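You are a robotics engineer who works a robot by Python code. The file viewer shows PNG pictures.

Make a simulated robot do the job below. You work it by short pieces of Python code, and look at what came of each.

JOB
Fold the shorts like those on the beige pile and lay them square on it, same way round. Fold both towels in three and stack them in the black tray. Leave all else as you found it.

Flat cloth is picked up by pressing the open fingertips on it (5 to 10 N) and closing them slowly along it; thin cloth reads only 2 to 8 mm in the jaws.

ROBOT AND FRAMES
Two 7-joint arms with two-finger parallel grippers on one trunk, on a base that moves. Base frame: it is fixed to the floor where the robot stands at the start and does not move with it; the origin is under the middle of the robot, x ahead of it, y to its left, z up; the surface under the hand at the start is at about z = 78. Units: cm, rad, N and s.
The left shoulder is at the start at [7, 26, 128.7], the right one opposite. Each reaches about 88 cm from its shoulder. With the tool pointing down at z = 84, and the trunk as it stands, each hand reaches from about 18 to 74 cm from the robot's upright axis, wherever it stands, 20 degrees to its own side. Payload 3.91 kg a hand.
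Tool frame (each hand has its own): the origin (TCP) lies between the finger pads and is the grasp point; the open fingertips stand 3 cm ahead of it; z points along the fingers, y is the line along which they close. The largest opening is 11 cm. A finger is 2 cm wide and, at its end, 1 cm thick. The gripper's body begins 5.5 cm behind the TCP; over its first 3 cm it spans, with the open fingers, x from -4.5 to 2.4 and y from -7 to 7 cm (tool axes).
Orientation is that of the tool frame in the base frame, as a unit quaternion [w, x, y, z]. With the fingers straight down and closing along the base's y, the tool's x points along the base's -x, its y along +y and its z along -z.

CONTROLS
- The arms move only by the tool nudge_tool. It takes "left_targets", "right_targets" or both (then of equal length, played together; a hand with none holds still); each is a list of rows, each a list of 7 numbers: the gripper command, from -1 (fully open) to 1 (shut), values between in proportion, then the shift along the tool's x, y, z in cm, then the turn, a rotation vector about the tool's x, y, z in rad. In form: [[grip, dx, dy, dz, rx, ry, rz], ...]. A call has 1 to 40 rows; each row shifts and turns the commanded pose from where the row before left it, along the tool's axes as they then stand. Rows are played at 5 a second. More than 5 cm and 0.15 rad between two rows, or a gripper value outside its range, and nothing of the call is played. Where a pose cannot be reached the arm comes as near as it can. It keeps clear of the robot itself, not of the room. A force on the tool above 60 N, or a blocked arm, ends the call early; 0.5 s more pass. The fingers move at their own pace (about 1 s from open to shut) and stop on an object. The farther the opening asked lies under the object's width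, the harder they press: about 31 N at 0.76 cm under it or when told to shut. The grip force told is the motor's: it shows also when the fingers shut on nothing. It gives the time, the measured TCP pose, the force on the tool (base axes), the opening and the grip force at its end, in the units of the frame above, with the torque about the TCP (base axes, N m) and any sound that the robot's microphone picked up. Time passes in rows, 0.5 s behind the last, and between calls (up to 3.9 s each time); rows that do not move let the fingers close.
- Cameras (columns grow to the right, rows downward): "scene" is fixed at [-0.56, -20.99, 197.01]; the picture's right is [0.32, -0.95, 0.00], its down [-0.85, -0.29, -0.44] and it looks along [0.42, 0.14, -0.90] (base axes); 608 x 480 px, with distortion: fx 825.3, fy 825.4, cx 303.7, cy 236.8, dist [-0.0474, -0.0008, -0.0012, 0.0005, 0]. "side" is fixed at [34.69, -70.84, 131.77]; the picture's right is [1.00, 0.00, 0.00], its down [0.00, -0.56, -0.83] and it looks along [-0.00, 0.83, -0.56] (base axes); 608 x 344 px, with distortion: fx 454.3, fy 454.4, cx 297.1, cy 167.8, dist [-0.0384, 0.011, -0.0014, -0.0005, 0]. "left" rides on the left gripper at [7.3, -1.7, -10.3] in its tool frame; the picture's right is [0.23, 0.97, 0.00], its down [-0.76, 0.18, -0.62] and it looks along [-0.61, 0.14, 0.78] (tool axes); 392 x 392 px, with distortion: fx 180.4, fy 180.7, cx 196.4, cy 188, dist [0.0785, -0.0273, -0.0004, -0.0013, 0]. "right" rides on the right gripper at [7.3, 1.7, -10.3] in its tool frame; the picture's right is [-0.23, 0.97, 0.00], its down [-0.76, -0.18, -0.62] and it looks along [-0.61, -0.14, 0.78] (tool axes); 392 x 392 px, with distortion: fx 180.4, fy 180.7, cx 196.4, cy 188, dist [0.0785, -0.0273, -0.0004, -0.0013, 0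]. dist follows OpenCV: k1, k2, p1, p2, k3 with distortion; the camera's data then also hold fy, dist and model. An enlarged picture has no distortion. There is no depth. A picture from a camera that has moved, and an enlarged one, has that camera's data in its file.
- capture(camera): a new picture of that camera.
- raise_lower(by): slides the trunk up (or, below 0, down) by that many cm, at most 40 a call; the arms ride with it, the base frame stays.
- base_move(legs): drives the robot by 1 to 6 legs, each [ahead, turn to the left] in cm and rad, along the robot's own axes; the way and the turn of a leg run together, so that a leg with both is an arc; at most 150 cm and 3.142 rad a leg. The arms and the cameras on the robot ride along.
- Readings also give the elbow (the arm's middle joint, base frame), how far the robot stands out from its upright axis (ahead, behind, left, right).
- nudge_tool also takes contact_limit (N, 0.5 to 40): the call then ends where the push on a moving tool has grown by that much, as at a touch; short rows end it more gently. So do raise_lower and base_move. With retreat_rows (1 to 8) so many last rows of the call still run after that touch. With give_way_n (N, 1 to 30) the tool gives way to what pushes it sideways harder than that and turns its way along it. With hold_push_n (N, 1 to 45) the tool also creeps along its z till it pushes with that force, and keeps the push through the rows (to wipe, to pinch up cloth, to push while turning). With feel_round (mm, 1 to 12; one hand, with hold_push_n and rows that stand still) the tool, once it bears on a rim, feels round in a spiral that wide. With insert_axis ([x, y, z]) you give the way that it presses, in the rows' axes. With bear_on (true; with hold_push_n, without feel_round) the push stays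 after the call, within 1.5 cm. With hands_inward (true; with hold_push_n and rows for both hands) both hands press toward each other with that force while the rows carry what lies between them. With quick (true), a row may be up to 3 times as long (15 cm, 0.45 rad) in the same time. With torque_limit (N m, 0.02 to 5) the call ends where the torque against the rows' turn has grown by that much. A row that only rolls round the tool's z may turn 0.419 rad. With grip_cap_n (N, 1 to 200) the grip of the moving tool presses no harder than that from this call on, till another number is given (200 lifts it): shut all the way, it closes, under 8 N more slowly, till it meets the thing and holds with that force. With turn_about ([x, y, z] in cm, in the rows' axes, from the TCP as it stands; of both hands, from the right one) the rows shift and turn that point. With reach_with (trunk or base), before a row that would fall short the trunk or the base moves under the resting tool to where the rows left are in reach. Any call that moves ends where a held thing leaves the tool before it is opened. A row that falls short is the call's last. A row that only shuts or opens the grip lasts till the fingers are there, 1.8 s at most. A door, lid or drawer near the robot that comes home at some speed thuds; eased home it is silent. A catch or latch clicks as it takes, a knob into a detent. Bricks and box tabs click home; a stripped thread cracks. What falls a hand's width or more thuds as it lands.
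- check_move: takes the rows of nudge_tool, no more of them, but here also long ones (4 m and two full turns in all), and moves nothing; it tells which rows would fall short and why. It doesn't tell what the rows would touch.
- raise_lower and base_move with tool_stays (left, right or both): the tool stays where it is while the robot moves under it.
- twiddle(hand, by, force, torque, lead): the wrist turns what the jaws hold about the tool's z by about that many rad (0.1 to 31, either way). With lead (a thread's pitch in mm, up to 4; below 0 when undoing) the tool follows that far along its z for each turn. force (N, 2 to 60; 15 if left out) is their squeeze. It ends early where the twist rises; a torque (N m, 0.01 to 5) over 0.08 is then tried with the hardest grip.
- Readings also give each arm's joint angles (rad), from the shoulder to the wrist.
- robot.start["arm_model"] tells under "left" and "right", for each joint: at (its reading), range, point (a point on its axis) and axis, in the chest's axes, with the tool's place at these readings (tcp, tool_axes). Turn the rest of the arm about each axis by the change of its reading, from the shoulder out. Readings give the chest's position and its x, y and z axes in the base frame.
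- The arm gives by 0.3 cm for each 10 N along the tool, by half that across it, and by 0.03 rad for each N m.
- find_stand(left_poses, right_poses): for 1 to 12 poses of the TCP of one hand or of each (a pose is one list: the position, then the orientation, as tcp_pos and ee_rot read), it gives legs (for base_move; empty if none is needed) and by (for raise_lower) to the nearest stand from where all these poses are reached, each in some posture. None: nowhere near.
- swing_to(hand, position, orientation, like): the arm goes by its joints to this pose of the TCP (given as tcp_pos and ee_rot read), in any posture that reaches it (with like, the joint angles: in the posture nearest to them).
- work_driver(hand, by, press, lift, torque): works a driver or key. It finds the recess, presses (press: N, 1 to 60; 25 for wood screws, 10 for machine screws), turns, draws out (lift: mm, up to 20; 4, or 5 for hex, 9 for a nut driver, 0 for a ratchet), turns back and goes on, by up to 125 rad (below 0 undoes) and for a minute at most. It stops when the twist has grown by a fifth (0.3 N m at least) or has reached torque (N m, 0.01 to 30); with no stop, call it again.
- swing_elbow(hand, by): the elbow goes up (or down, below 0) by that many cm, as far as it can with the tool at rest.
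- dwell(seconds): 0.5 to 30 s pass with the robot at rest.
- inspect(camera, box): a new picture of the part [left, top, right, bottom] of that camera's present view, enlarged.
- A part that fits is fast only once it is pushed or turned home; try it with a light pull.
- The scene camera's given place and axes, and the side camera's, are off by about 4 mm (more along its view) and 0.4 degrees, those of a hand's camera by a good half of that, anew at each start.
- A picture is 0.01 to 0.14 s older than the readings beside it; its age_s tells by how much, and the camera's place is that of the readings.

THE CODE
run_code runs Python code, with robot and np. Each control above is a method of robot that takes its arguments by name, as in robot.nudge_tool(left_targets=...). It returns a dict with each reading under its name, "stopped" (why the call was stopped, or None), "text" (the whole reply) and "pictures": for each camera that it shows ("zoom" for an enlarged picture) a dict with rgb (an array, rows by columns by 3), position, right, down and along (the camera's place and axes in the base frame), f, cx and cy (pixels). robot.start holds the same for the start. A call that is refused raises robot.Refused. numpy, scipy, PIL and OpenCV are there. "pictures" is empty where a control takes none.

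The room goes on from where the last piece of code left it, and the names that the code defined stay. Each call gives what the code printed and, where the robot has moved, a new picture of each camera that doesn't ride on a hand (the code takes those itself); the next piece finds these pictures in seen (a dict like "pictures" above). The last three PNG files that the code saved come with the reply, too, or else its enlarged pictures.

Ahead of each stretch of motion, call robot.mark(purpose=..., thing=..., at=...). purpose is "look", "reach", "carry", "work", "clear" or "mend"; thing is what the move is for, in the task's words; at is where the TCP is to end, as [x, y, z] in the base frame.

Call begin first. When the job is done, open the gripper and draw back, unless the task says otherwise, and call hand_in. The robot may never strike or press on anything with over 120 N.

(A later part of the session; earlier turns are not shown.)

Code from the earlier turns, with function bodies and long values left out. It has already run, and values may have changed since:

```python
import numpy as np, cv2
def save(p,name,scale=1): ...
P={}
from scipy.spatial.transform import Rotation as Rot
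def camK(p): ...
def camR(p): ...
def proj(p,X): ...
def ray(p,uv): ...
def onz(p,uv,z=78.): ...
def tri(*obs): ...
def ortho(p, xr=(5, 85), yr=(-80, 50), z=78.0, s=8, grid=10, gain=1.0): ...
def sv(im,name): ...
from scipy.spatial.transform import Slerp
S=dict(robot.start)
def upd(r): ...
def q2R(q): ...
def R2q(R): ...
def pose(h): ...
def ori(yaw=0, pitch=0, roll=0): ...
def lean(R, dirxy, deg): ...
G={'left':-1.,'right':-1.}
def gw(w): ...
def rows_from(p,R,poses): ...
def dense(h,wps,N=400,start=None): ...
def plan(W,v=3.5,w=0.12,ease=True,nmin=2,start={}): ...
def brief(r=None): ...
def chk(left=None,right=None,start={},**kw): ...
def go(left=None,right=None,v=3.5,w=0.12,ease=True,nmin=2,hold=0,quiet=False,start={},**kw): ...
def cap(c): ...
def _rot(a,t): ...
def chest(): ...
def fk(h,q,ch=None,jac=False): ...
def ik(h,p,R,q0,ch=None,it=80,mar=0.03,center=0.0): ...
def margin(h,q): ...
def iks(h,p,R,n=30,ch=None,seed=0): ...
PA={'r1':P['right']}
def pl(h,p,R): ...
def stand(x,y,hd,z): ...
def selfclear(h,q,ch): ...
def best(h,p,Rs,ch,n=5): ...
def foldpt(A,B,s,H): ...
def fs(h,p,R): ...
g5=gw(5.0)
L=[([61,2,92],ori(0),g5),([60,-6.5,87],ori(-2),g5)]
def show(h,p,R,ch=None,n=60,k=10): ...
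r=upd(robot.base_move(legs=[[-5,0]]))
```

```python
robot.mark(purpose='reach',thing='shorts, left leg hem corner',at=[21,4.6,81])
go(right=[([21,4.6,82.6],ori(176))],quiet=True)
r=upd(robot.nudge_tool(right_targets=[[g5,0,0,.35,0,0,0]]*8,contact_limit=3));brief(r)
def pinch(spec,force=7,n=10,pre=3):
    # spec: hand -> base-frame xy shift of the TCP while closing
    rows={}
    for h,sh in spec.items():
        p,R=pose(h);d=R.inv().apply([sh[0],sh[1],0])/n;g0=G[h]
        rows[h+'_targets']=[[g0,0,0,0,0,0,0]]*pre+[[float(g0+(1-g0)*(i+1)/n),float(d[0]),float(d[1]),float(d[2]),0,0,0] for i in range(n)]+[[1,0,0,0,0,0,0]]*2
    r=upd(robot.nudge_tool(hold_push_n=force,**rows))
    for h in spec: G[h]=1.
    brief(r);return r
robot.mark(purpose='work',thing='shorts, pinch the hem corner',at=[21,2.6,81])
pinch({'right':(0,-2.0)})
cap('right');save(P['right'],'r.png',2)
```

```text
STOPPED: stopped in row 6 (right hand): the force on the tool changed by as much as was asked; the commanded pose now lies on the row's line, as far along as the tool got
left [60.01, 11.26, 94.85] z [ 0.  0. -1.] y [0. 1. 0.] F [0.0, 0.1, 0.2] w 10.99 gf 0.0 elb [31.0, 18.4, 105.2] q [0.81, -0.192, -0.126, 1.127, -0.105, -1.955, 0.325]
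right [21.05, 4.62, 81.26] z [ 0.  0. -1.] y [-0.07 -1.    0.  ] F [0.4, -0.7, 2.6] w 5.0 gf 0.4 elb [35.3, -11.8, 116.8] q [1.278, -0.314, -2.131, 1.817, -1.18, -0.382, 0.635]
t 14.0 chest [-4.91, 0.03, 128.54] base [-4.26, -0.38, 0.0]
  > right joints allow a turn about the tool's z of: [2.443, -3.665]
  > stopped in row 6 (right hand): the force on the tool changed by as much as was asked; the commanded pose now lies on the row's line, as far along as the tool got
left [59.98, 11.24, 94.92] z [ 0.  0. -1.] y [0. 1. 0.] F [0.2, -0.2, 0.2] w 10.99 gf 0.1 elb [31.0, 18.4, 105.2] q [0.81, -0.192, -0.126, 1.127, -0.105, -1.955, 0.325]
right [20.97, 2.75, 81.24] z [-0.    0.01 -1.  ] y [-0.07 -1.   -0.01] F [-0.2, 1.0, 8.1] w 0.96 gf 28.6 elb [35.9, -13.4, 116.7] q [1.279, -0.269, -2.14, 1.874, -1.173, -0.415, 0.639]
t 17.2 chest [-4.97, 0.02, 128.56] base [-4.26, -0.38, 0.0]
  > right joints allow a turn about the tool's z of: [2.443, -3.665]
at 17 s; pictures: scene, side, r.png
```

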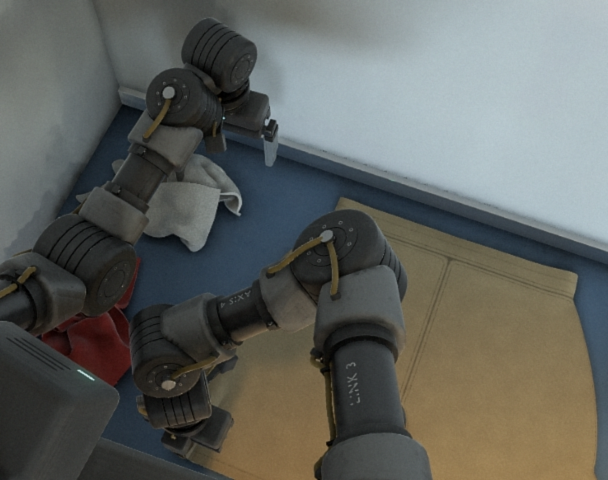

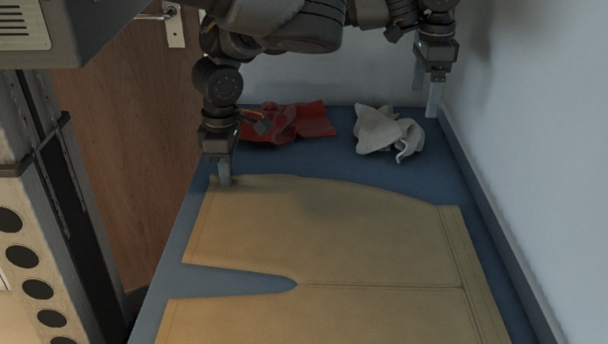

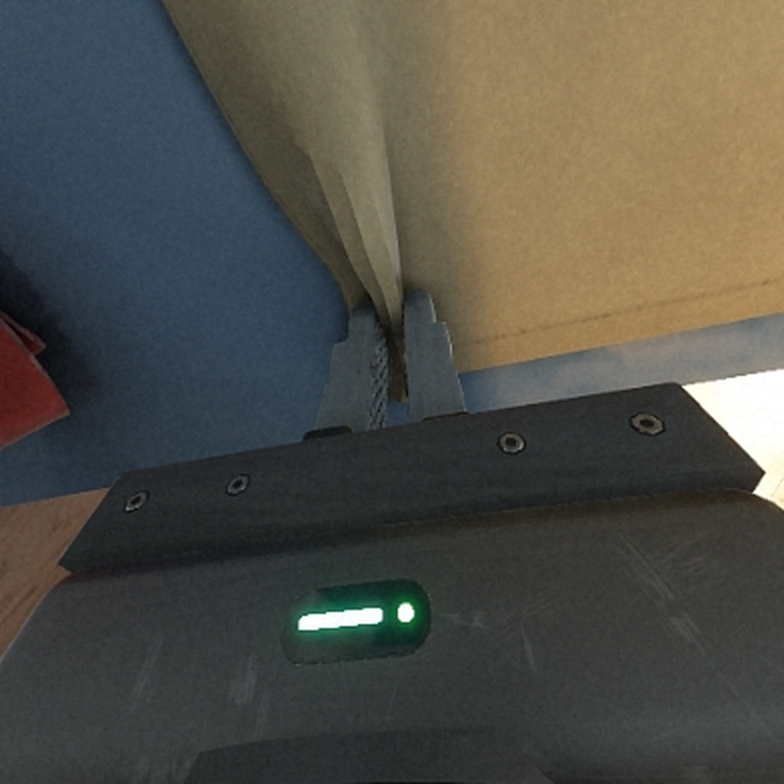

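```python
def basenow():
    c,C=chest();hd=np.degrees(np.arctan2(C[1,0],C[0,0]));return np.array([c[0]+.42*C[0,0],c[1]+.42*C[1,0],hd,c[2]])
def sim(h,steps,q0=None,p0=None,b0=None,n=8):
    q=np.array(S[h+'_joint angles']) if q0 is None else np.array(q0);p,R=p0 or pose(h);b=basenow() if b0 is None else np.array(b0,float)
    for st in steps:
        p1=np.array(st[0],float) if st[0] is not None else p;R1=st[1] if st[1] is not None else R;b1=np.array(st[2],float) if len(st)>2 else b
        sl=Slerp([0,1],Rot.concatenate([R,R1]));worst=0;mm=9;cl=99
        for s in np.linspace(0,1,n+1)[1:]:
            ch=stand(*(b*(1-s)+b1*s));q,e,pts=ik(h,p*(1-s)+p1*s,sl(s),q,ch,it=30,center=.03)
            worst=max(worst,e);mm=min(mm,margin(h,q));cl=min(cl,selfclear(h,q,ch)[0])
        print(h[0],p1,b1,'err %.1f m %.2f clr %.1f'%(worst,mm,cl),q,'elb',pts[3]);p,R,b=p1,R1,b1
    return q
bx,by=basenow()[:2];print(basenow())
B=lambda hd,z=128.6:[bx,by,hd,z]
sim('right',[([23,-9,88],ori(178,5)),(None,None,B(-28)),([21,-30,92],ori(178,5)),(None,None,B(-58)),(None,None,B(-58,120)),([19.2,-50,83],ori(180,0))])
sim('left',[([59,3,89],ori(0,5)),(None,None,B(-28)),([60.5,-8.5,81.3],ori(0)),([60,-18,90],ori(0,12)),(None,None,B(-58)),(None,None,B(-58,120)),([59.5,-39.5,83],ori(0,10))])
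```

```text
[ -4.55   0.02   0.01 128.56]
r [23. -9. 88.] [ -4.55   0.02   0.01 128.56] err 0.0 m 0.18 clr 7.0 [ 1.44  0.07 -2.08  2.25 -1.18 -0.34  0.58] elb [ 39.45 -26.08 122.3 ]
r [23. -9. 88.] [ -4.55   0.02 -28.   128.6 ] err 0.0 m 0.11 clr 7.1 [ 1.46 -0.29 -2.01  1.85 -1.19 -0.13  0.09] elb [ 26.33 -30.69 123.35]
r [ 21. -30.  92.] [ -4.55   0.02 -28.   128.6 ] err 0.0 m 0.18 clr 7.7 [ 1.62  0.28 -2.07  2.14 -1.15 -0.13 -0.22] elb [ 18.13 -50.39 128.87]
r [ 21. -30.  92.] [ -4.55   0.02 -58.   128.6 ] err 0.0 m 0.14 clr 7.5 [ 1.61 -0.26 -2.01  1.6  -1.17  0.09 -0.69] elb [  6.51 -43.03 128.8 ]
r [ 21. -30.  92.] [ -4.55   0.02 -58.   120.  ] err 0.0 m 0.14 clr 7.4 [ 1.8  -0.23 -1.9   1.71 -1.21  0.24 -0.62] elb [  5.44 -43.28 127.13]
r [ 19.2 -50.   83. ] [ -4.55   0.02 -58.   120.  ] err 0.0 m 0.21 clr 7.8 [ 1.63  0.03 -2.13  1.36 -1.03  0.18 -1.22] elb [ -1.75 -50.67 120.79]
l [59.  3. 89.] [ -4.55   0.02   0.01 128.56] err 0.0 m 0.08 clr 3.4 [ 0.76 -0.26 -0.3   1.   -0.05 -1.71  0.45] elb [ 29.07  15.4  104.16]
l [59.  3. 89.] [ -4.55   0.02 -28.   128.6 ] err 0.5 m 0.03 clr 3.4 [ 0.41  0.07  0.08  1.66  0.   -1.98  0.38] elb [30.8  14.13 95.33]
l [60.5 -8.5 81.3] [ -4.55   0.02 -28.   128.6 ] err 0.0 m 0.04 clr 4.5 [ 0.6  -0.03 -0.06  1.11  0.05 -1.71  0.51] elb [33.88  7.53 99.09]
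l [ 60. -18.  90.] [ -4.55   0.02 -28.   128.6 ] err 0.0 m 0.26 clr 4.5 [ 0.71 -0.07 -0.35  1.2   0.12 -1.74  0.7 ] elb [ 35.21   4.03 101.85]
l [ 60. -18.  90.] [ -4.55   0.02 -58.   128.6 ] err 0.2 m 0.03 clr 5.2 [ 0.3   0.23  0.25  1.79  0.   -1.98  0.72] elb [36.18  1.52 94.46]
l [ 60. -18.  90.] [ -4.55   0.02 -58.   120.  ] err 5.0 m 0.03 clr 7.3 [ 0.28  0.28  0.19  1.97  0.14 -1.98  0.64] elb [37.23  3.26 86.05]
l [ 59.5 -39.5  83. ] [ -4.55   0.02 -58.   120.  ] err 4.3 m 0.03 clr 8.0 [ 0.78  0.13 -0.09  1.09  0.02 -1.78  0.97] elb [ 40.   -13.68  95.52]
at 17 s; pictures: none, as the robot has not moved
```

```python
robot.mark(purpose='work',thing='shorts, fold the left leg over',at=[22.5,-8,88.5])
Lp=[([60,9,93.5],ori(0,2),-.6),([59,3,89],ori(0,7),g5)];Rp=[([21.3,1,85],ori(177,2)),([22.5,-8,88.5],ori(178,5))]
r=chk(left=Lp,right=Rp,v=2.2)
if 'every row' in r['text']:
    go(left=Lp,right=Rp,v=2.2)
    cap('right');save(P['right'],'r.png',2)
```

```text
9 rows: every row is in reach
left [59.03, 2.94, 88.95] z [ 0.12  0.   -0.99] y [0. 1. 0.] F [0.0, -0.2, 0.1] w 5.18 gf 0.1 elb [28.7, 15.7, 103.5] q [0.735, -0.25, -0.325, 1.044, -0.056, -1.702, 0.464]
right [22.48, -8.15, 88.32] z [-0.08  0.   -1.  ] y [-0.04 -1.    0.  ] F [0.2, 0.2, 0.0] w 0.81 gf 24.9 elb [39.49, -24.6, 122.5] q [1.45, 0.035, -2.073, 2.257, -1.189, -0.342, 0.635]
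t 19.5 chest [-4.9, -0.03, 128.51] base [-4.26, -0.38, 0.0]
  > left joints allow a turn about the tool's z of: [5.934, -1.571]
  > right joints allow a turn about the tool's z of: [2.269, -3.491]
at 20 s; pictures: scene, side, r.png
```

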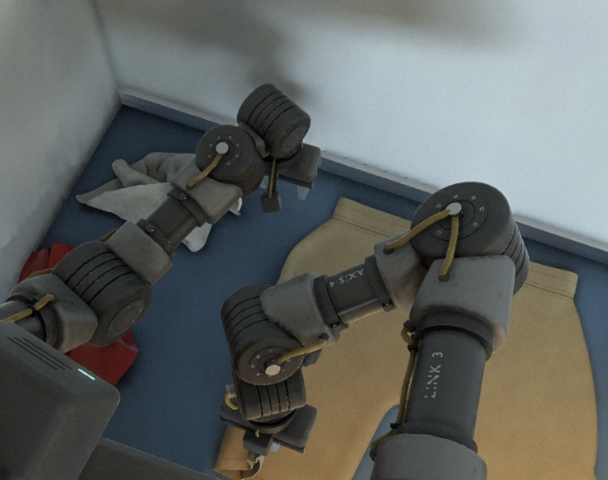

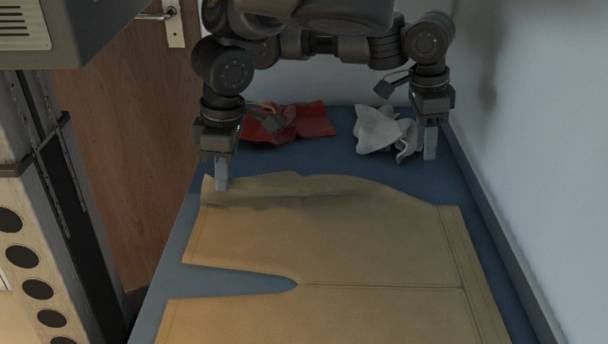

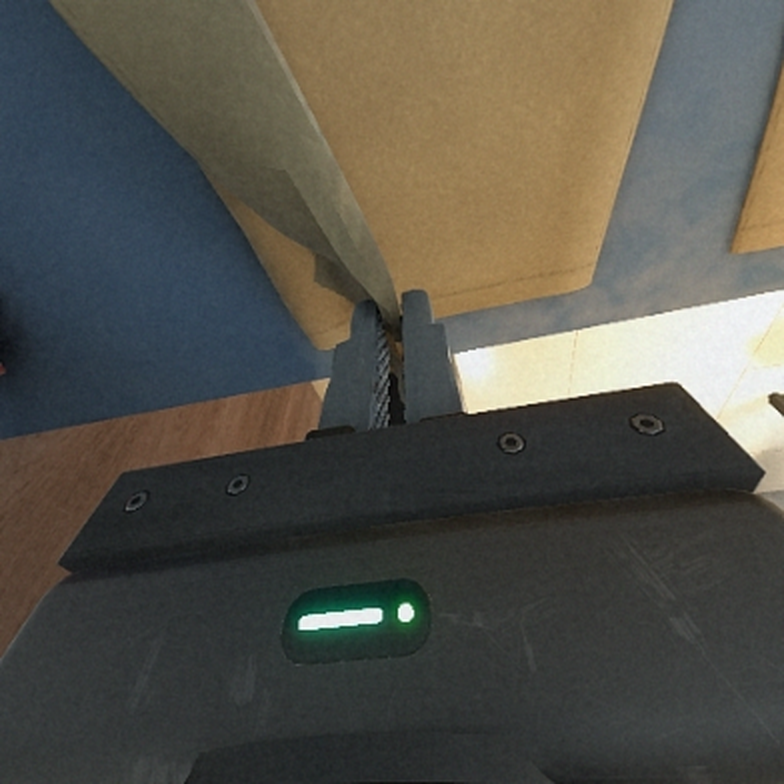

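```python
robot.mark(purpose='reach',thing='shorts, waistband corner',at=[60.5,-9,85])
r=upd(robot.base_move(legs=[[0,float(np.radians(-27))]],tool_stays='both'));brief(r)
if not r['stopped']:
    Lp=[([60.5,-9,85.5],ori(-2),g5)]
    r=chk(left=Lp,v=2.5)
    if 'every row' in r['text']:
        go(left=Lp,v=2.5)
        cap('left');save(P['left'],'l.png',2);sv(ortho(P['left'],xr=(46,74),yr=(-28,12),s=24,z=78.4,gain=1.2,grid=2),'o3.png')
```

```text
left [59.06, 2.52, 88.95] z [ 0.12 -0.   -0.99] y [ 0.01  1.   -0.  ] F [0.0, -0.3, -0.4] w 5.18 gf 0.0 elb [30.8, 14.3, 95.3] q [0.417, 0.08, 0.04, 1.663, 0.028, -1.972, 0.38]
right [22.36, -8.29, 88.3] z [-0.08 -0.   -1.  ] y [-0.04 -1.    0.01] F [0.2, -0.1, 0.0] w 0.81 gf 24.7 elb [26.7, -29.9, 123.2] q [1.456, -0.305, -2.0, 1.871, -1.218, -0.136, 0.155]
t 24.7 chest [-4.9, -0.0, 128.51] base [-4.89, -0.21, -0.479]
7 rows: every row is in reach
left [60.48, -8.99, 85.54] z [ 0.  0. -1.] y [0.04 1.   0.  ] F [0.0, 0.0, 0.2] w 5.18 gf 0.0 elb [34.3, 7.1, 99.6] q [0.623, -0.038, -0.077, 1.206, 0.052, -1.831, 0.476]
right [22.36, -8.28, 88.3] z [-0.08 -0.   -1.  ] y [-0.04 -1.    0.01] F [0.1, 0.0, 0.0] w 0.81 gf 24.8 elb [26.7, -29.9, 123.2] q [1.456, -0.305, -2.0, 1.871, -1.218, -0.136, 0.155]
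t 26.9 chest [-4.9, -0.0, 128.52] base [-4.89, -0.21, -0.479]
  > left joints allow a turn about the tool's z of: [0.524, -3.665]
at 27 s; pictures: scene, side, l.png, o3.png
```

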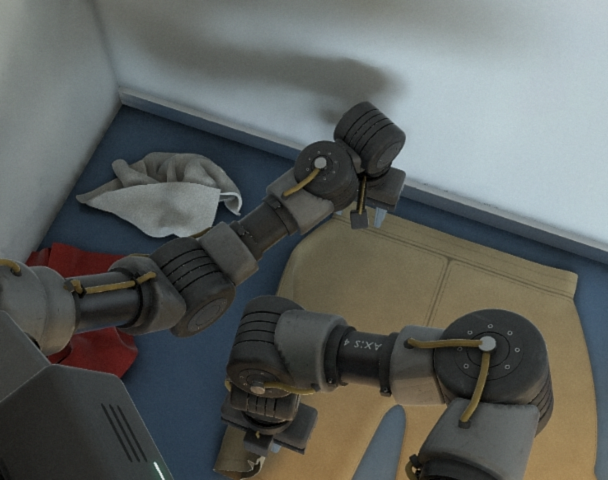

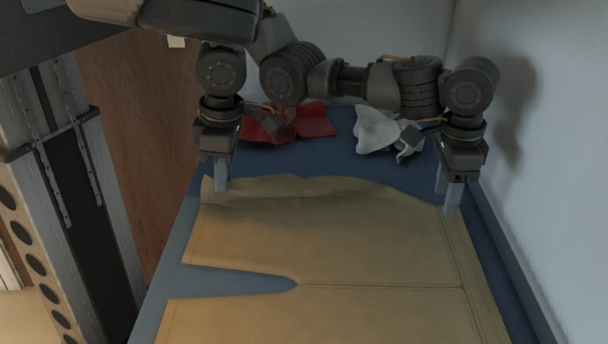

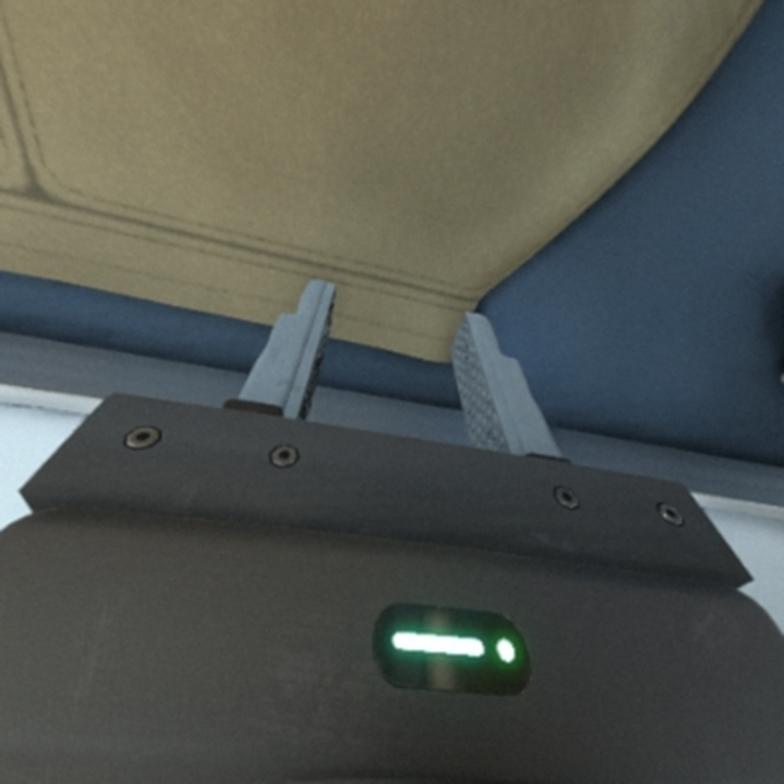

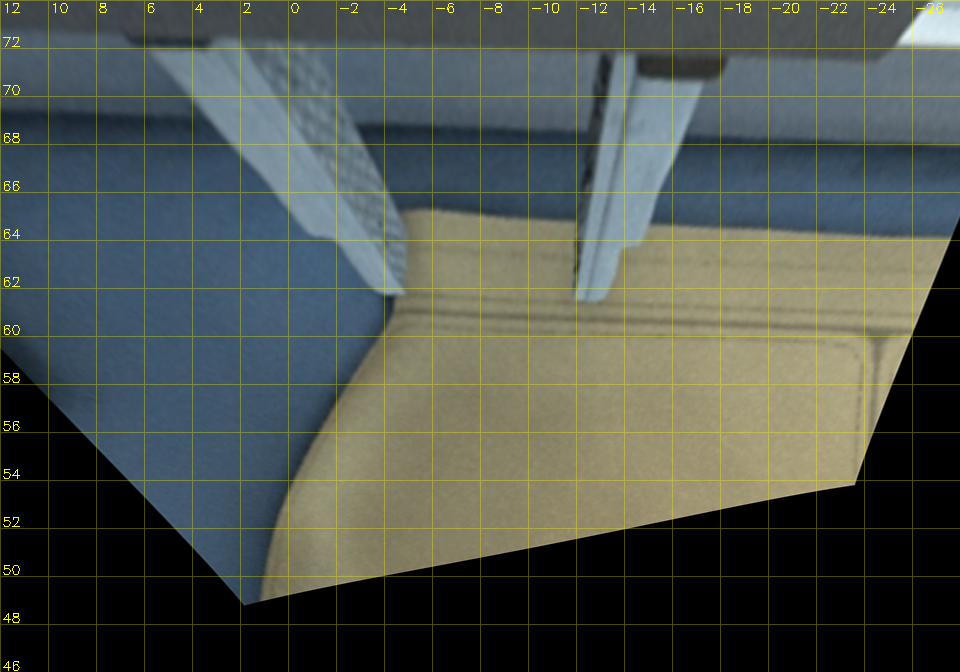

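```python
def touch(hands,d=2.6,step=.35,lim=3):
    n=int(np.ceil(d/step));rows={}
    for h in hands:
        v=pose(h)[1].inv().apply([0,0,-step]);rows[h+'_targets']=[[G[h],float(v[0]),float(v[1]),float(v[2]),0,0,0]]*n
    r=upd(robot.nudge_tool(contact_limit=lim,**rows));print('touch',r['stopped'],[(h,S[h+'_tcp_pos'],S[h+'_wrist_force']) for h in hands]);return r
robot.mark(purpose='reach',thing='shorts, waistband corner',at=[61.3,-8.3,81.3])
go(left=[([61.3,-8.3,82.4],ori(-2))],quiet=True,v=2)
touch(['left'])
robot.mark(purpose='work',thing='shorts, pinch the waistband corner',at=[61.3,-10.3,81.3])
pinch({'left':(0,-2.0)})
cap('left');save(P['left'],'l.png',2)
Lp=[([61,-11.5,85],ori(-2,4)),([60.5,-19,90],ori(-2,12))];Rp=[([22.3,-15,90.5],ori(178,5)),([21.5,-29,92.5],ori(178,5))]
chk(left=Lp,right=Rp,v=2.5)
```

```text
touch stopped in row 5 (left hand): the force on the tool changed by as much as was asked; the commanded pose now lies on the row's line, as far along as the tool got [('left', [61.34, -8.38, 81.42], [0.0, 0.0, 1.7])]
left [61.34, -10.24, 81.37] z [ 0.01 -0.01 -1.  ] y [ 0.03  1.   -0.01] F [-0.5, 1.9, 7.1] w 0.7 gf 14.0 elb [34.9, 6.2, 100.5] q [0.654, -0.052, -0.075, 1.009, 0.058, -1.66, 0.476]
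right [22.3, -8.25, 88.32] z [-0.08 -0.   -1.  ] y [-0.04 -1.    0.01] F [0.2, 0.1, -0.2] w 0.81 gf 24.8 elb [26.7, -29.9, 123.2] q [1.456, -0.305, -2.0, 1.871, -1.218, -0.136, 0.155]
t 33.0 chest [-5.01, 0.05, 128.52] base [-4.89, -0.21, -0.479]
  > left joints allow a turn about the tool's z of: [6.109, -5.061]
11 rows: every row is in reach
at 33 s; pictures: scene, side, l.png
```

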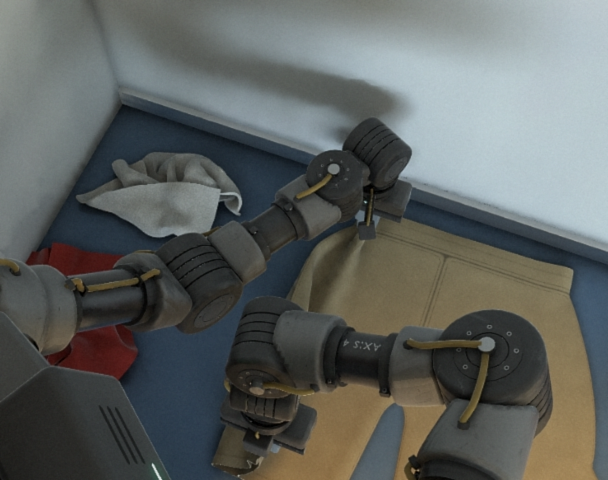

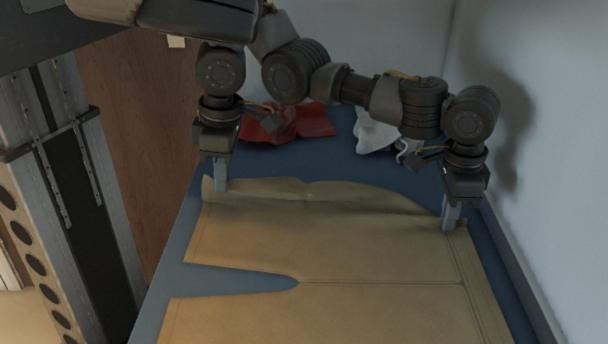

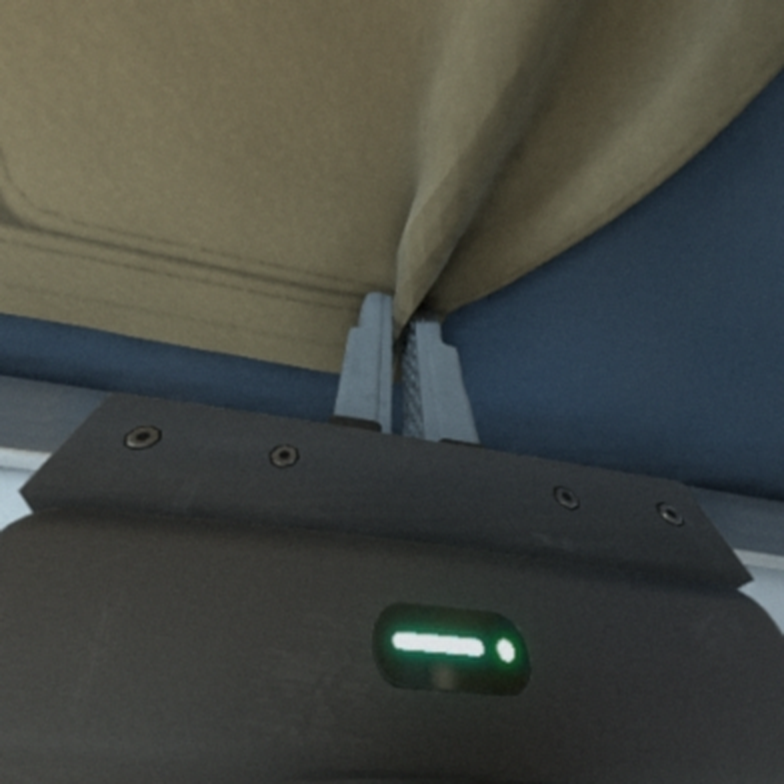

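```python
robot.mark(purpose='work',thing='shorts, fold the left half over',at=[60.5,-19,91])
Lp=[([61,-11.5,85.5],ori(-2,4)),([60.5,-19,91],ori(-2,13))];Rp=[([22.3,-15,91],ori(178,5)),([21.7,-28,94.5],ori(178,5))]
r=chk(left=Lp,right=Rp,v=2.5)
if 'every row' in r['text']:
    r=go(left=Lp,right=Rp,v=2.5)
    cap('side');save(P['side'],'s.png',1.5)
    if not r['stopped']:
        r=upd(robot.base_move(legs=[[0,float(np.radians(-28))]],tool_stays='both'));brief(r)
```

```text
11 rows: every row is in reach
left [60.58, -19.13, 90.62] z [ 0.22 -0.   -0.98] y [0.03 1.   0.  ] F [-0.6, -0.6, -0.1] w 0.7 gf 12.9 elb [35.6, 3.1, 102.8] q [0.744, -0.094, -0.361, 1.143, 0.129, -1.723, 0.665]
right [21.8, -28.07, 94.5] z [-0.09  0.   -1.  ] y [-0.03 -1.    0.  ] F [0.2, 0.1, -0.6] w 0.81 gf 24.3 elb [19.6, -49.2, 130.2] q [1.649, 0.243, -1.998, 2.175, -1.199, -0.073, -0.127]
t 35.7 chest [-4.91, -0.02, 128.51] base [-4.89, -0.21, -0.479]
  > left joints allow a turn about the tool's z of: [6.283, -3.491]
  > right joints allow a turn about the tool's z of: [3.142, -2.793]
left [60.48, -19.32, 90.68] z [ 0.22 -0.   -0.98] y [0.04 1.   0.  ] F [-0.9, -0.3, -0.6] w 0.67 gf 13.0 elb [38.6, 2.2, 95.7] q [0.365, 0.295, 0.042, 1.731, 0.251, -1.983, 0.579]
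right [21.73, -28.08, 94.53] z [-0.09  0.01 -1.  ] y [-0.04 -1.   -0.  ] F [0.2, 0.1, -0.6] w 0.81 gf 24.3 elb [8.1, -42.9, 130.4] q [1.658, -0.26, -1.957, 1.667, -1.206, 0.124, -0.585]
t 41.3 chest [-4.9, -0.0, 128.39] base [-4.81, -0.09, -0.968]
at 41 s; pictures: scene, side, s.png
```

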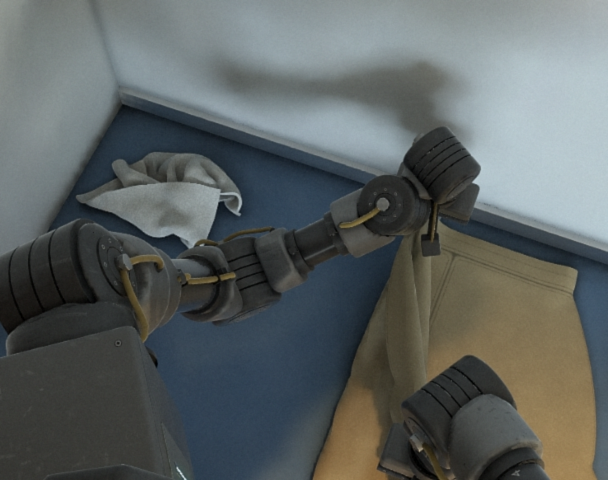

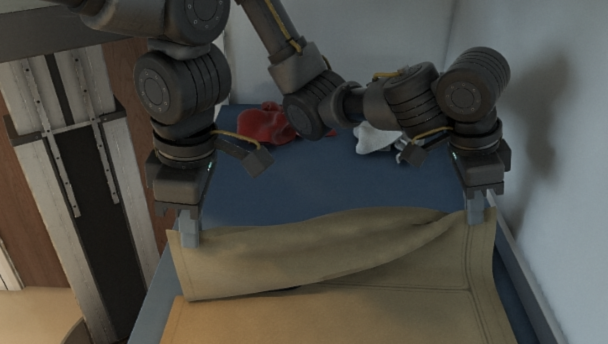

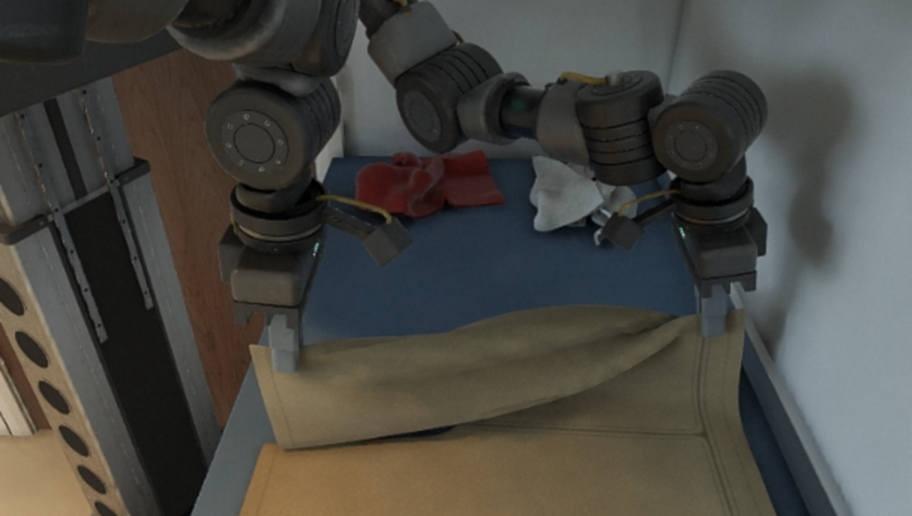

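```python
robot.mark(purpose='work',thing='shorts, fold the left half over',at=[60.3,-36.5,83.5])
Lp=[([60.5,-27,90],ori(-2,11)),([60.3,-33.5,86.5],ori(-2,8)),([60.3,-36.5,83.6],ori(-2,6))];Rp=[([21,-38.5,92.5],ori(178,3)),([20,-45.5,87.5],ori(179,1)),([19.6,-48,83.8],ori(180,0))]
r=chk(left=Lp,right=Rp,v=2.2)
if 'every row' in r['text']:
    r=go(left=Lp,right=Rp,v=2.2)
    cap('left');cap('right');cap('scene')
    save(P['left'],'l.png',2);save(P['right'],'r.png',2);sv(ortho(P['scene'],xr=(10,70),yr=(-60,0),s=14,z=78.8,gain=1.4,grid=5),'o1.png')
```

```text
13 rows: every row is in reach
left [60.2, -36.5, 83.54] z [ 0.11 -0.   -0.99] y [0.03 1.   0.  ] F [-1.2, -0.3, -0.3] w 0.7 gf 12.8 elb [38.7, -12.4, 102.8] q [0.745, 0.08, -0.045, 0.911, 0.229, -1.592, 0.691]
right [19.58, -48.05, 83.71] z [ 0. -0. -1.] y [ 0. -1.  0.] F [1.4, 0.6, -0.3] w 0.85 gf 24.6 elb [0.3, -50.5, 123.8] q [1.496, 0.019, -2.192, 1.316, -0.948, 0.072, -1.199]
t 44.4 chest [-4.91, -0.04, 128.39] base [-4.81, -0.09, -0.966]
  > left joints allow a turn about the tool's z of: [5.236, -3.491]
  > right joints allow a turn about the tool's z of: [4.538, -1.92]
at 45 s; pictures: scene, side, l.png, r.png, o1.png
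```

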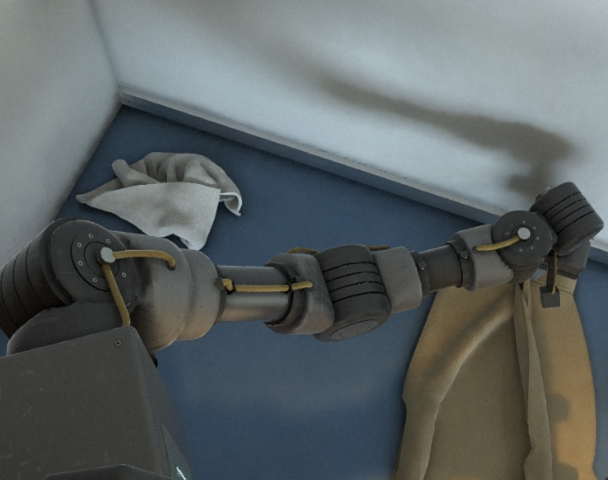

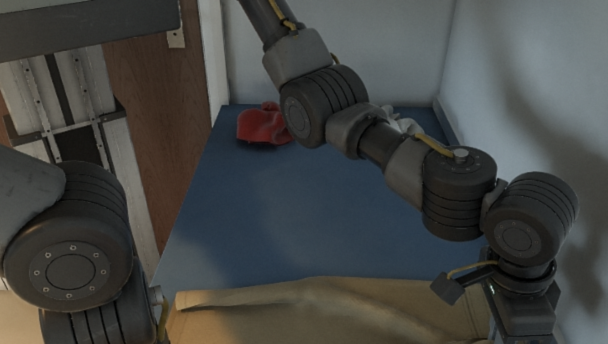

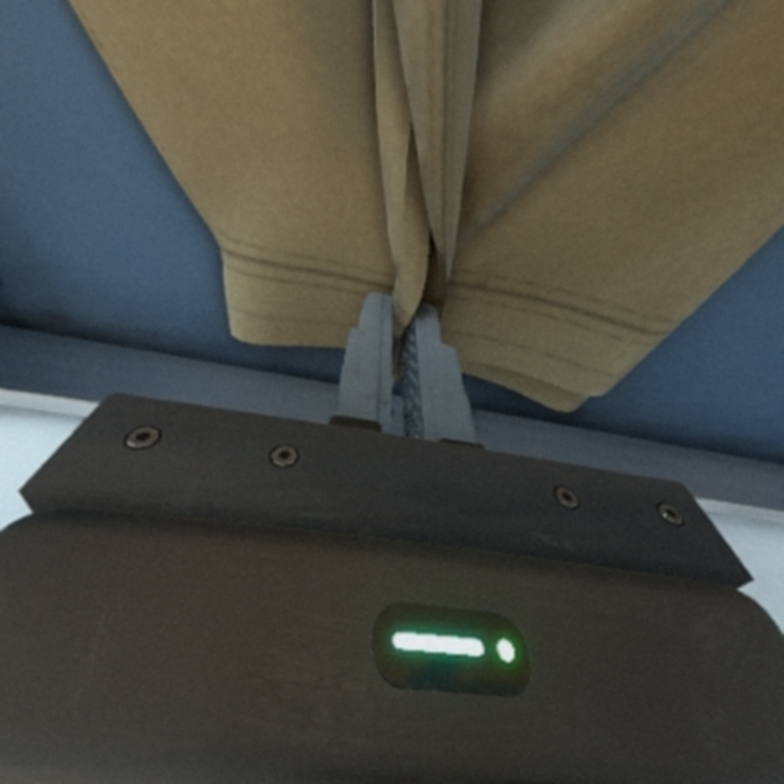

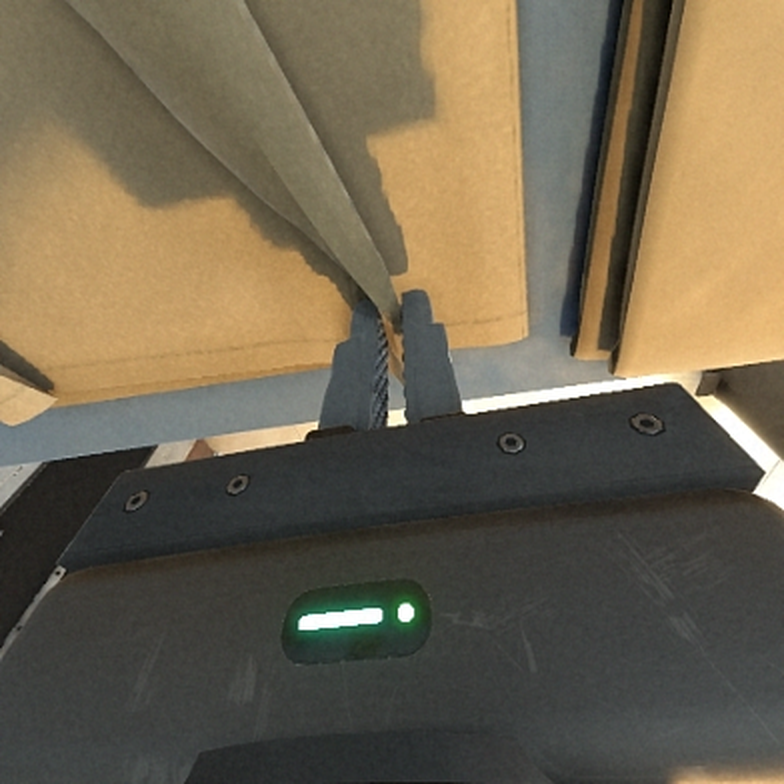

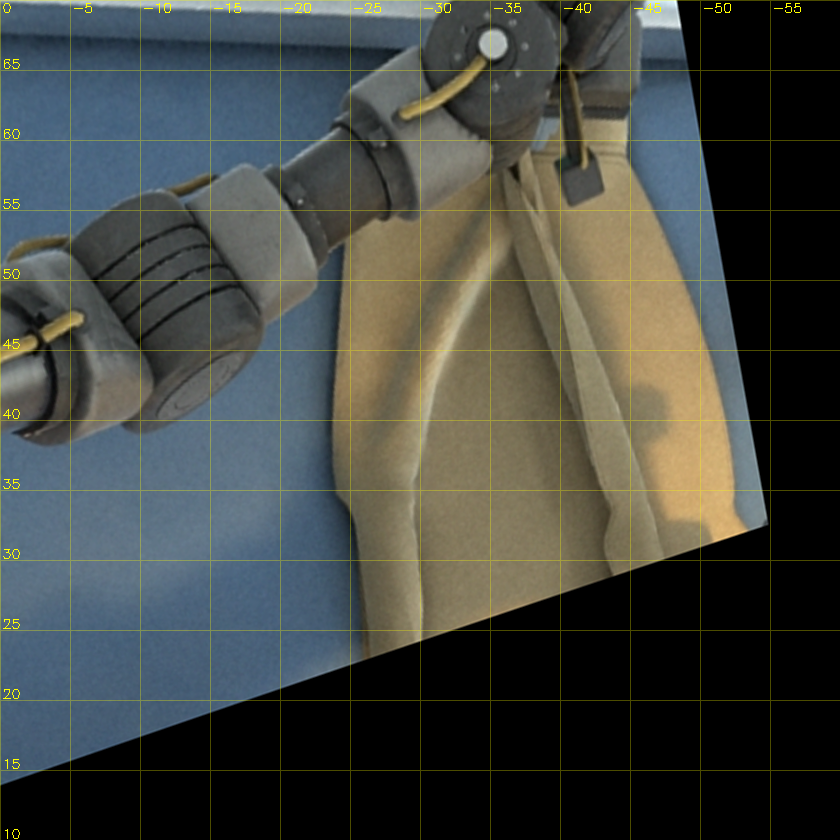

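```python
def zoom(c,box,name,k=None):
    z=robot.inspect(camera=c,box=box)['pictures']['zoom'];save(z,name,k or 900/max(z['rgb'].shape[:2]));return z
zoom('side',[150,240,520,344],'z1.png',2)
a=ortho(P['left'],xr=(46,70),yr=(-56,-16),s=22,z=78.8,gain=1.2,grid=2);b=ortho(P['right'],xr=(10,34),yr=(-62,-22),s=22,z=78.8,gain=1.0,grid=2)
sv(np.vstack([a,b]),'o3.png')
zoom('scene',[380,260,608,480],'z2.png')
```

```text
at 45 s; pictures: z1.png, o3.png, z2.png
```

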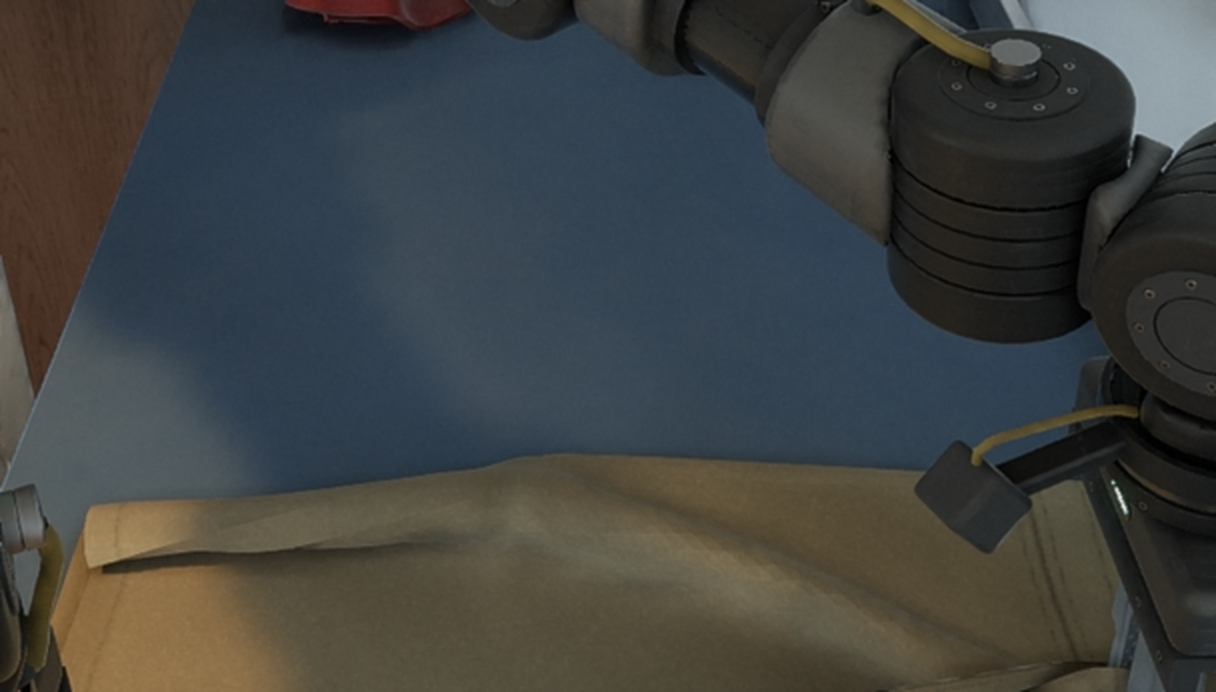

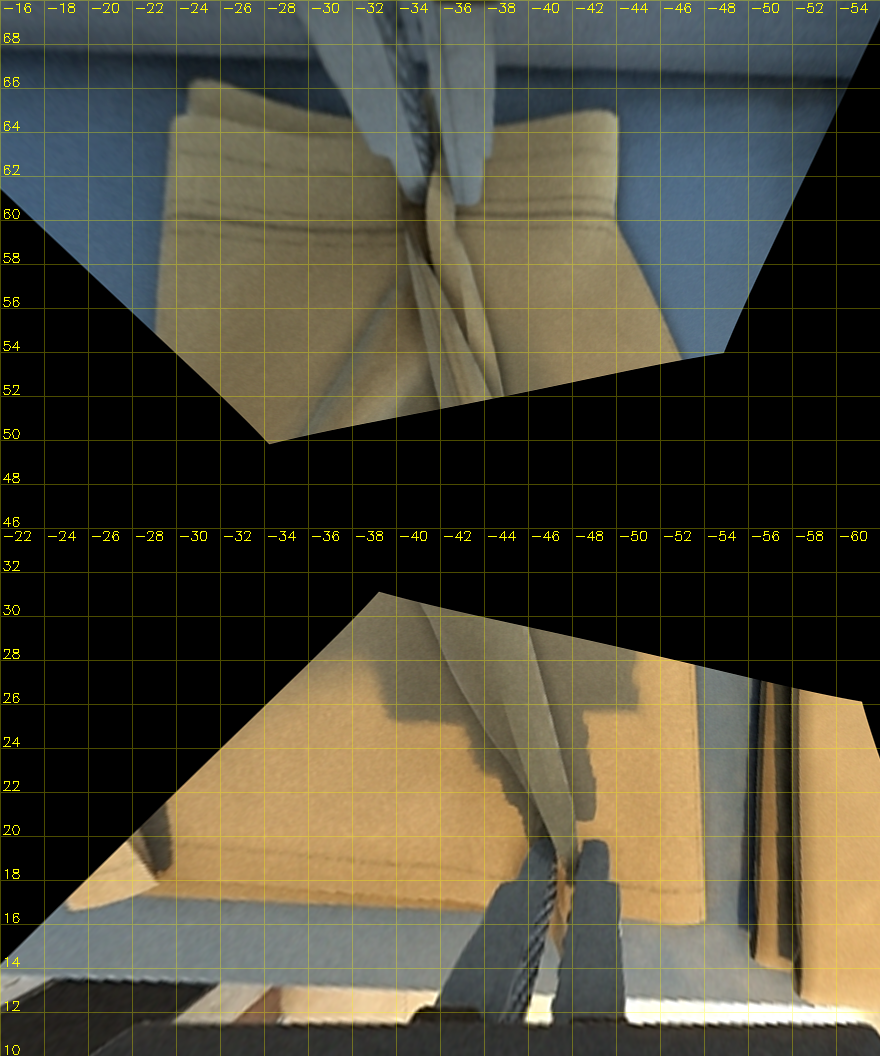

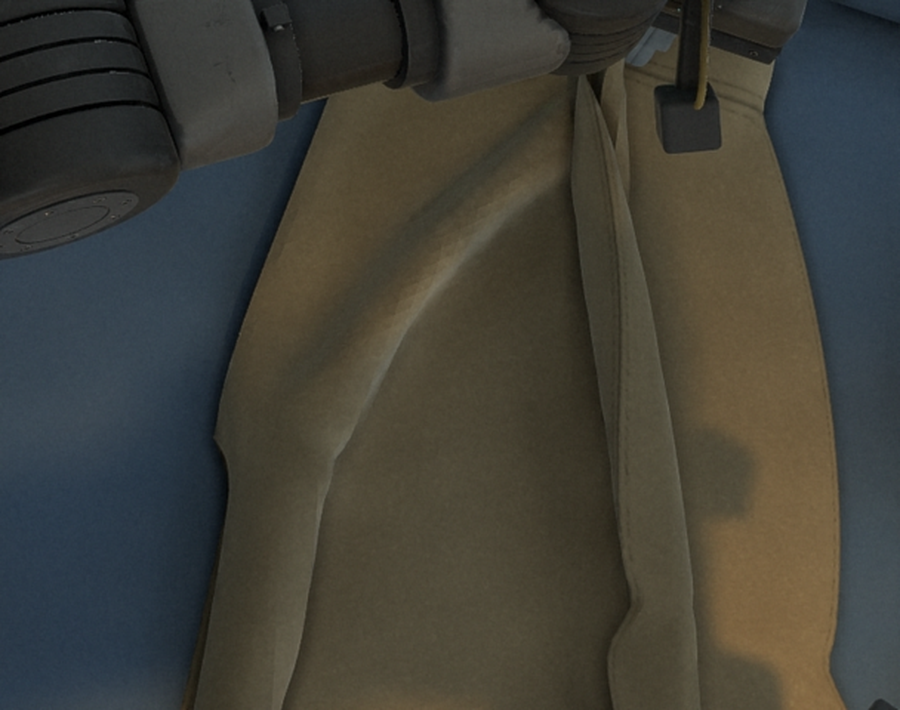

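```python
def tipat(tip,R,w,dirv):
    # TCP such that the outer tip corner of the finger lying towards dirv is at tip
    y=R.apply([0,1,0]);s=np.sign(np.dot(y[:2],dirv[:2]))
    return np.array(tip,float)-R.apply([0,s*(w/2+1),3])
RL=lean(ori(-2,3),(0,-1),14);RR=lean(ori(180),(0,-1),18);up=(0,1)
robot.mark(purpose='work',thing='shorts, lay the edge down',at=[60.2,-36.5,82.3])
go(left=[(tipat([60.5,-35.8,79.2],RL,.7,up),RL)],right=[(tipat([19.5,-48,79.2],RR,.8,up),RR)],v=1.5,w=.08,quiet=True)
print(S['left_wrist_force'],S['right_wrist_force'])
robot.mark(purpose='work',thing='shorts, let go and stroke the edge flat',at=[60.3,-46,83])
go(left=[(tipat([60.5,-36,79.15],RL,5,up),RL,gw(5))],right=[(tipat([19.5,-48.2,79.15],RR,7,up),RR,gw(7))],nmin=5,ease=False,quiet=True)
r=go(left=[(tipat([60.3,-42.5,79.1],RL,5,up),RL),(tipat([60,-44.3,81],RL,5,up),RL),(tipat([58,-41,87],RL,5,up),RL)],right=[(tipat([19.3,-53.3,79.1],RR,7,up),RR),(tipat([19.3,-54.2,81],RR,7,up),RR),(tipat([19.5,-52,87],RR,7,up),RR)],v=1.2,contact_limit=8)
cap('left');cap('right');cap('scene')
def tri_view():
    a=ortho(P['left'],xr=(44,70),yr=(-58,-18),s=20,z=78.8,gain=1.2,grid=2);b=ortho(P['right'],xr=(10,36),yr=(-60,-20),s=20,z=78.8,gain=1.0,grid=2);sv(np.vstack([a,b]),'o3.png')
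tri_view();sv(ortho(P['scene'],xr=(10,70),yr=(-60,0),s=14,z=78.8,gain=1.4,grid=5),'o1.png')
```

```text
[-2.4, -0.3, 0.8] [1.8, 1.1, 0.1]
left [57.71, -43.63, 90.75] z [ 0.05 -0.24 -0.97] y [ 0.04  0.97 -0.24] F [0.0, -0.2, 0.1] w 4.96 gf 0.0 elb [36.4, -16.1, 104.7] q [0.815, -0.037, 0.105, 1.014, 0.258, -1.595, 0.625]
right [19.51, -55.38, 91.26] z [ 0.   -0.31 -0.95] y [ 0.01 -0.95  0.31] F [-0.2, -0.1, -0.1] w 7.03 gf 0.3 elb [-0.6, -51.5, 127.6] q [1.588, 0.061, -2.079, 1.372, -1.19, -0.187, -1.208]
t 55.1 chest [-4.91, -0.02, 128.43] base [-4.81, -0.09, -0.966]
  > left joints allow a turn about the tool's z of: [6.283, -4.712]
  > right joints allow a turn about the tool's z of: [4.363, -1.92]
at 55 s; pictures: scene, side, o3.png, o1.png
```

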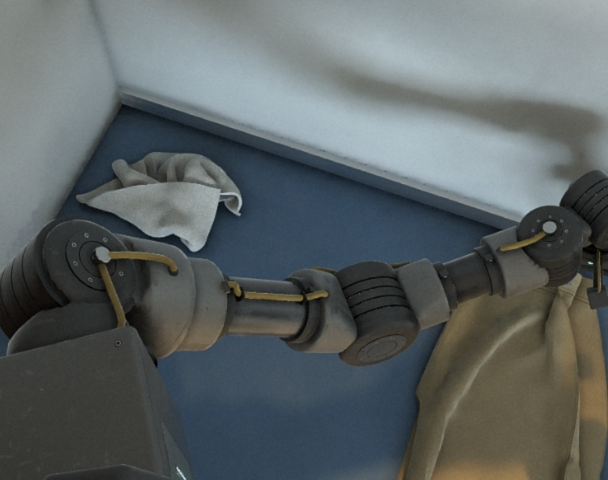

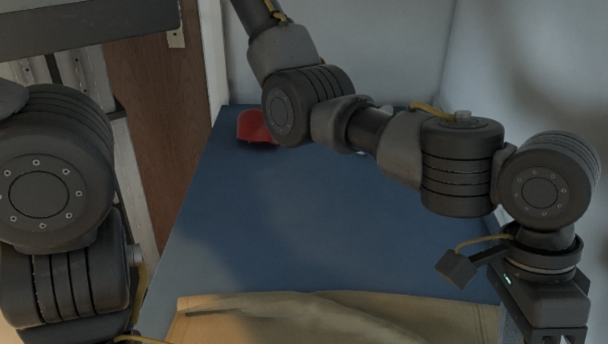

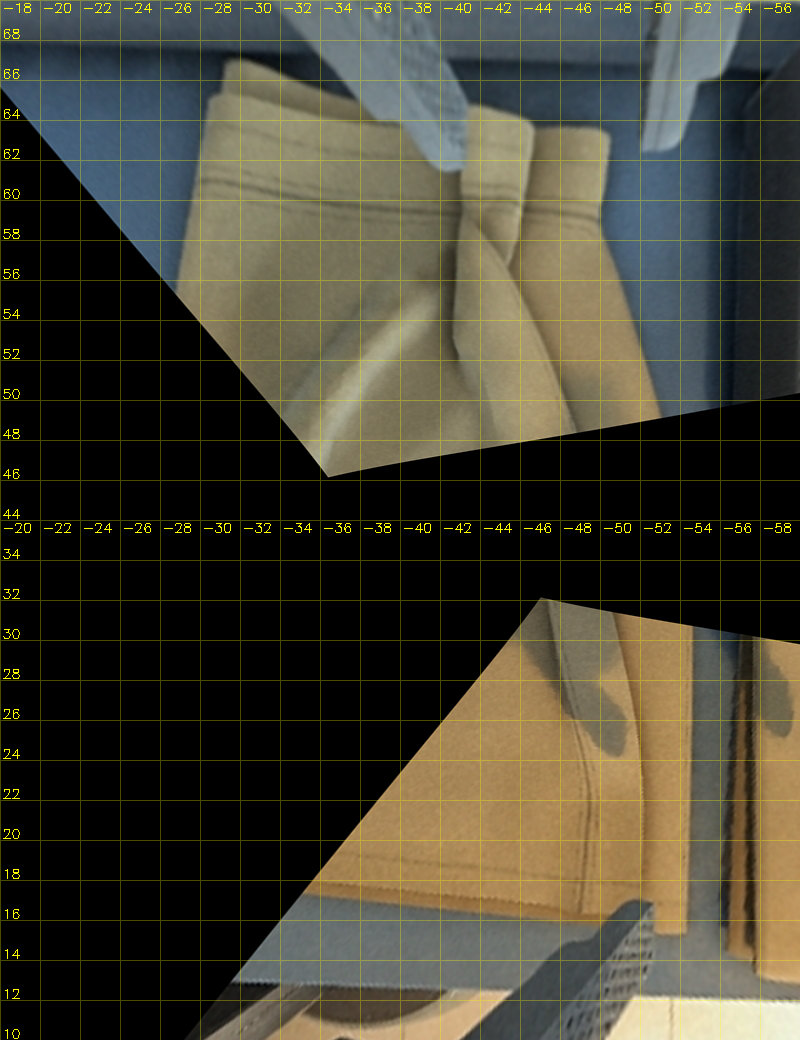

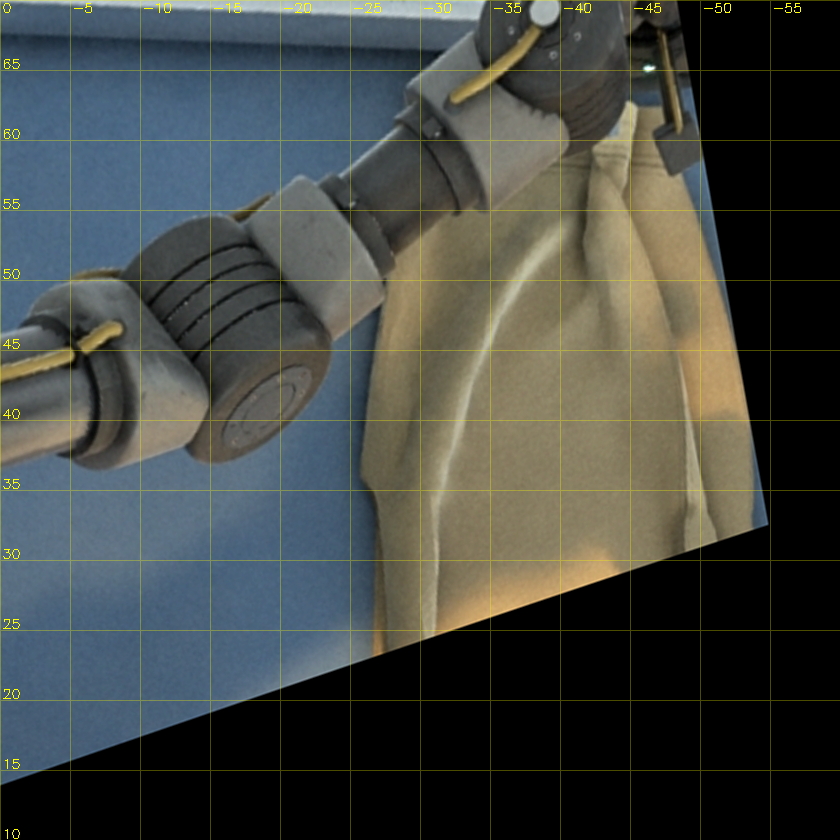

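```python
save(P['left'],'l.png',2.3);save(P['right'],'r.png',2.3)
z=zoom('scene',[390,260,608,480],'z2.png')
```

```text
at 55 s; pictures: l.png, r.png, z2.png
```

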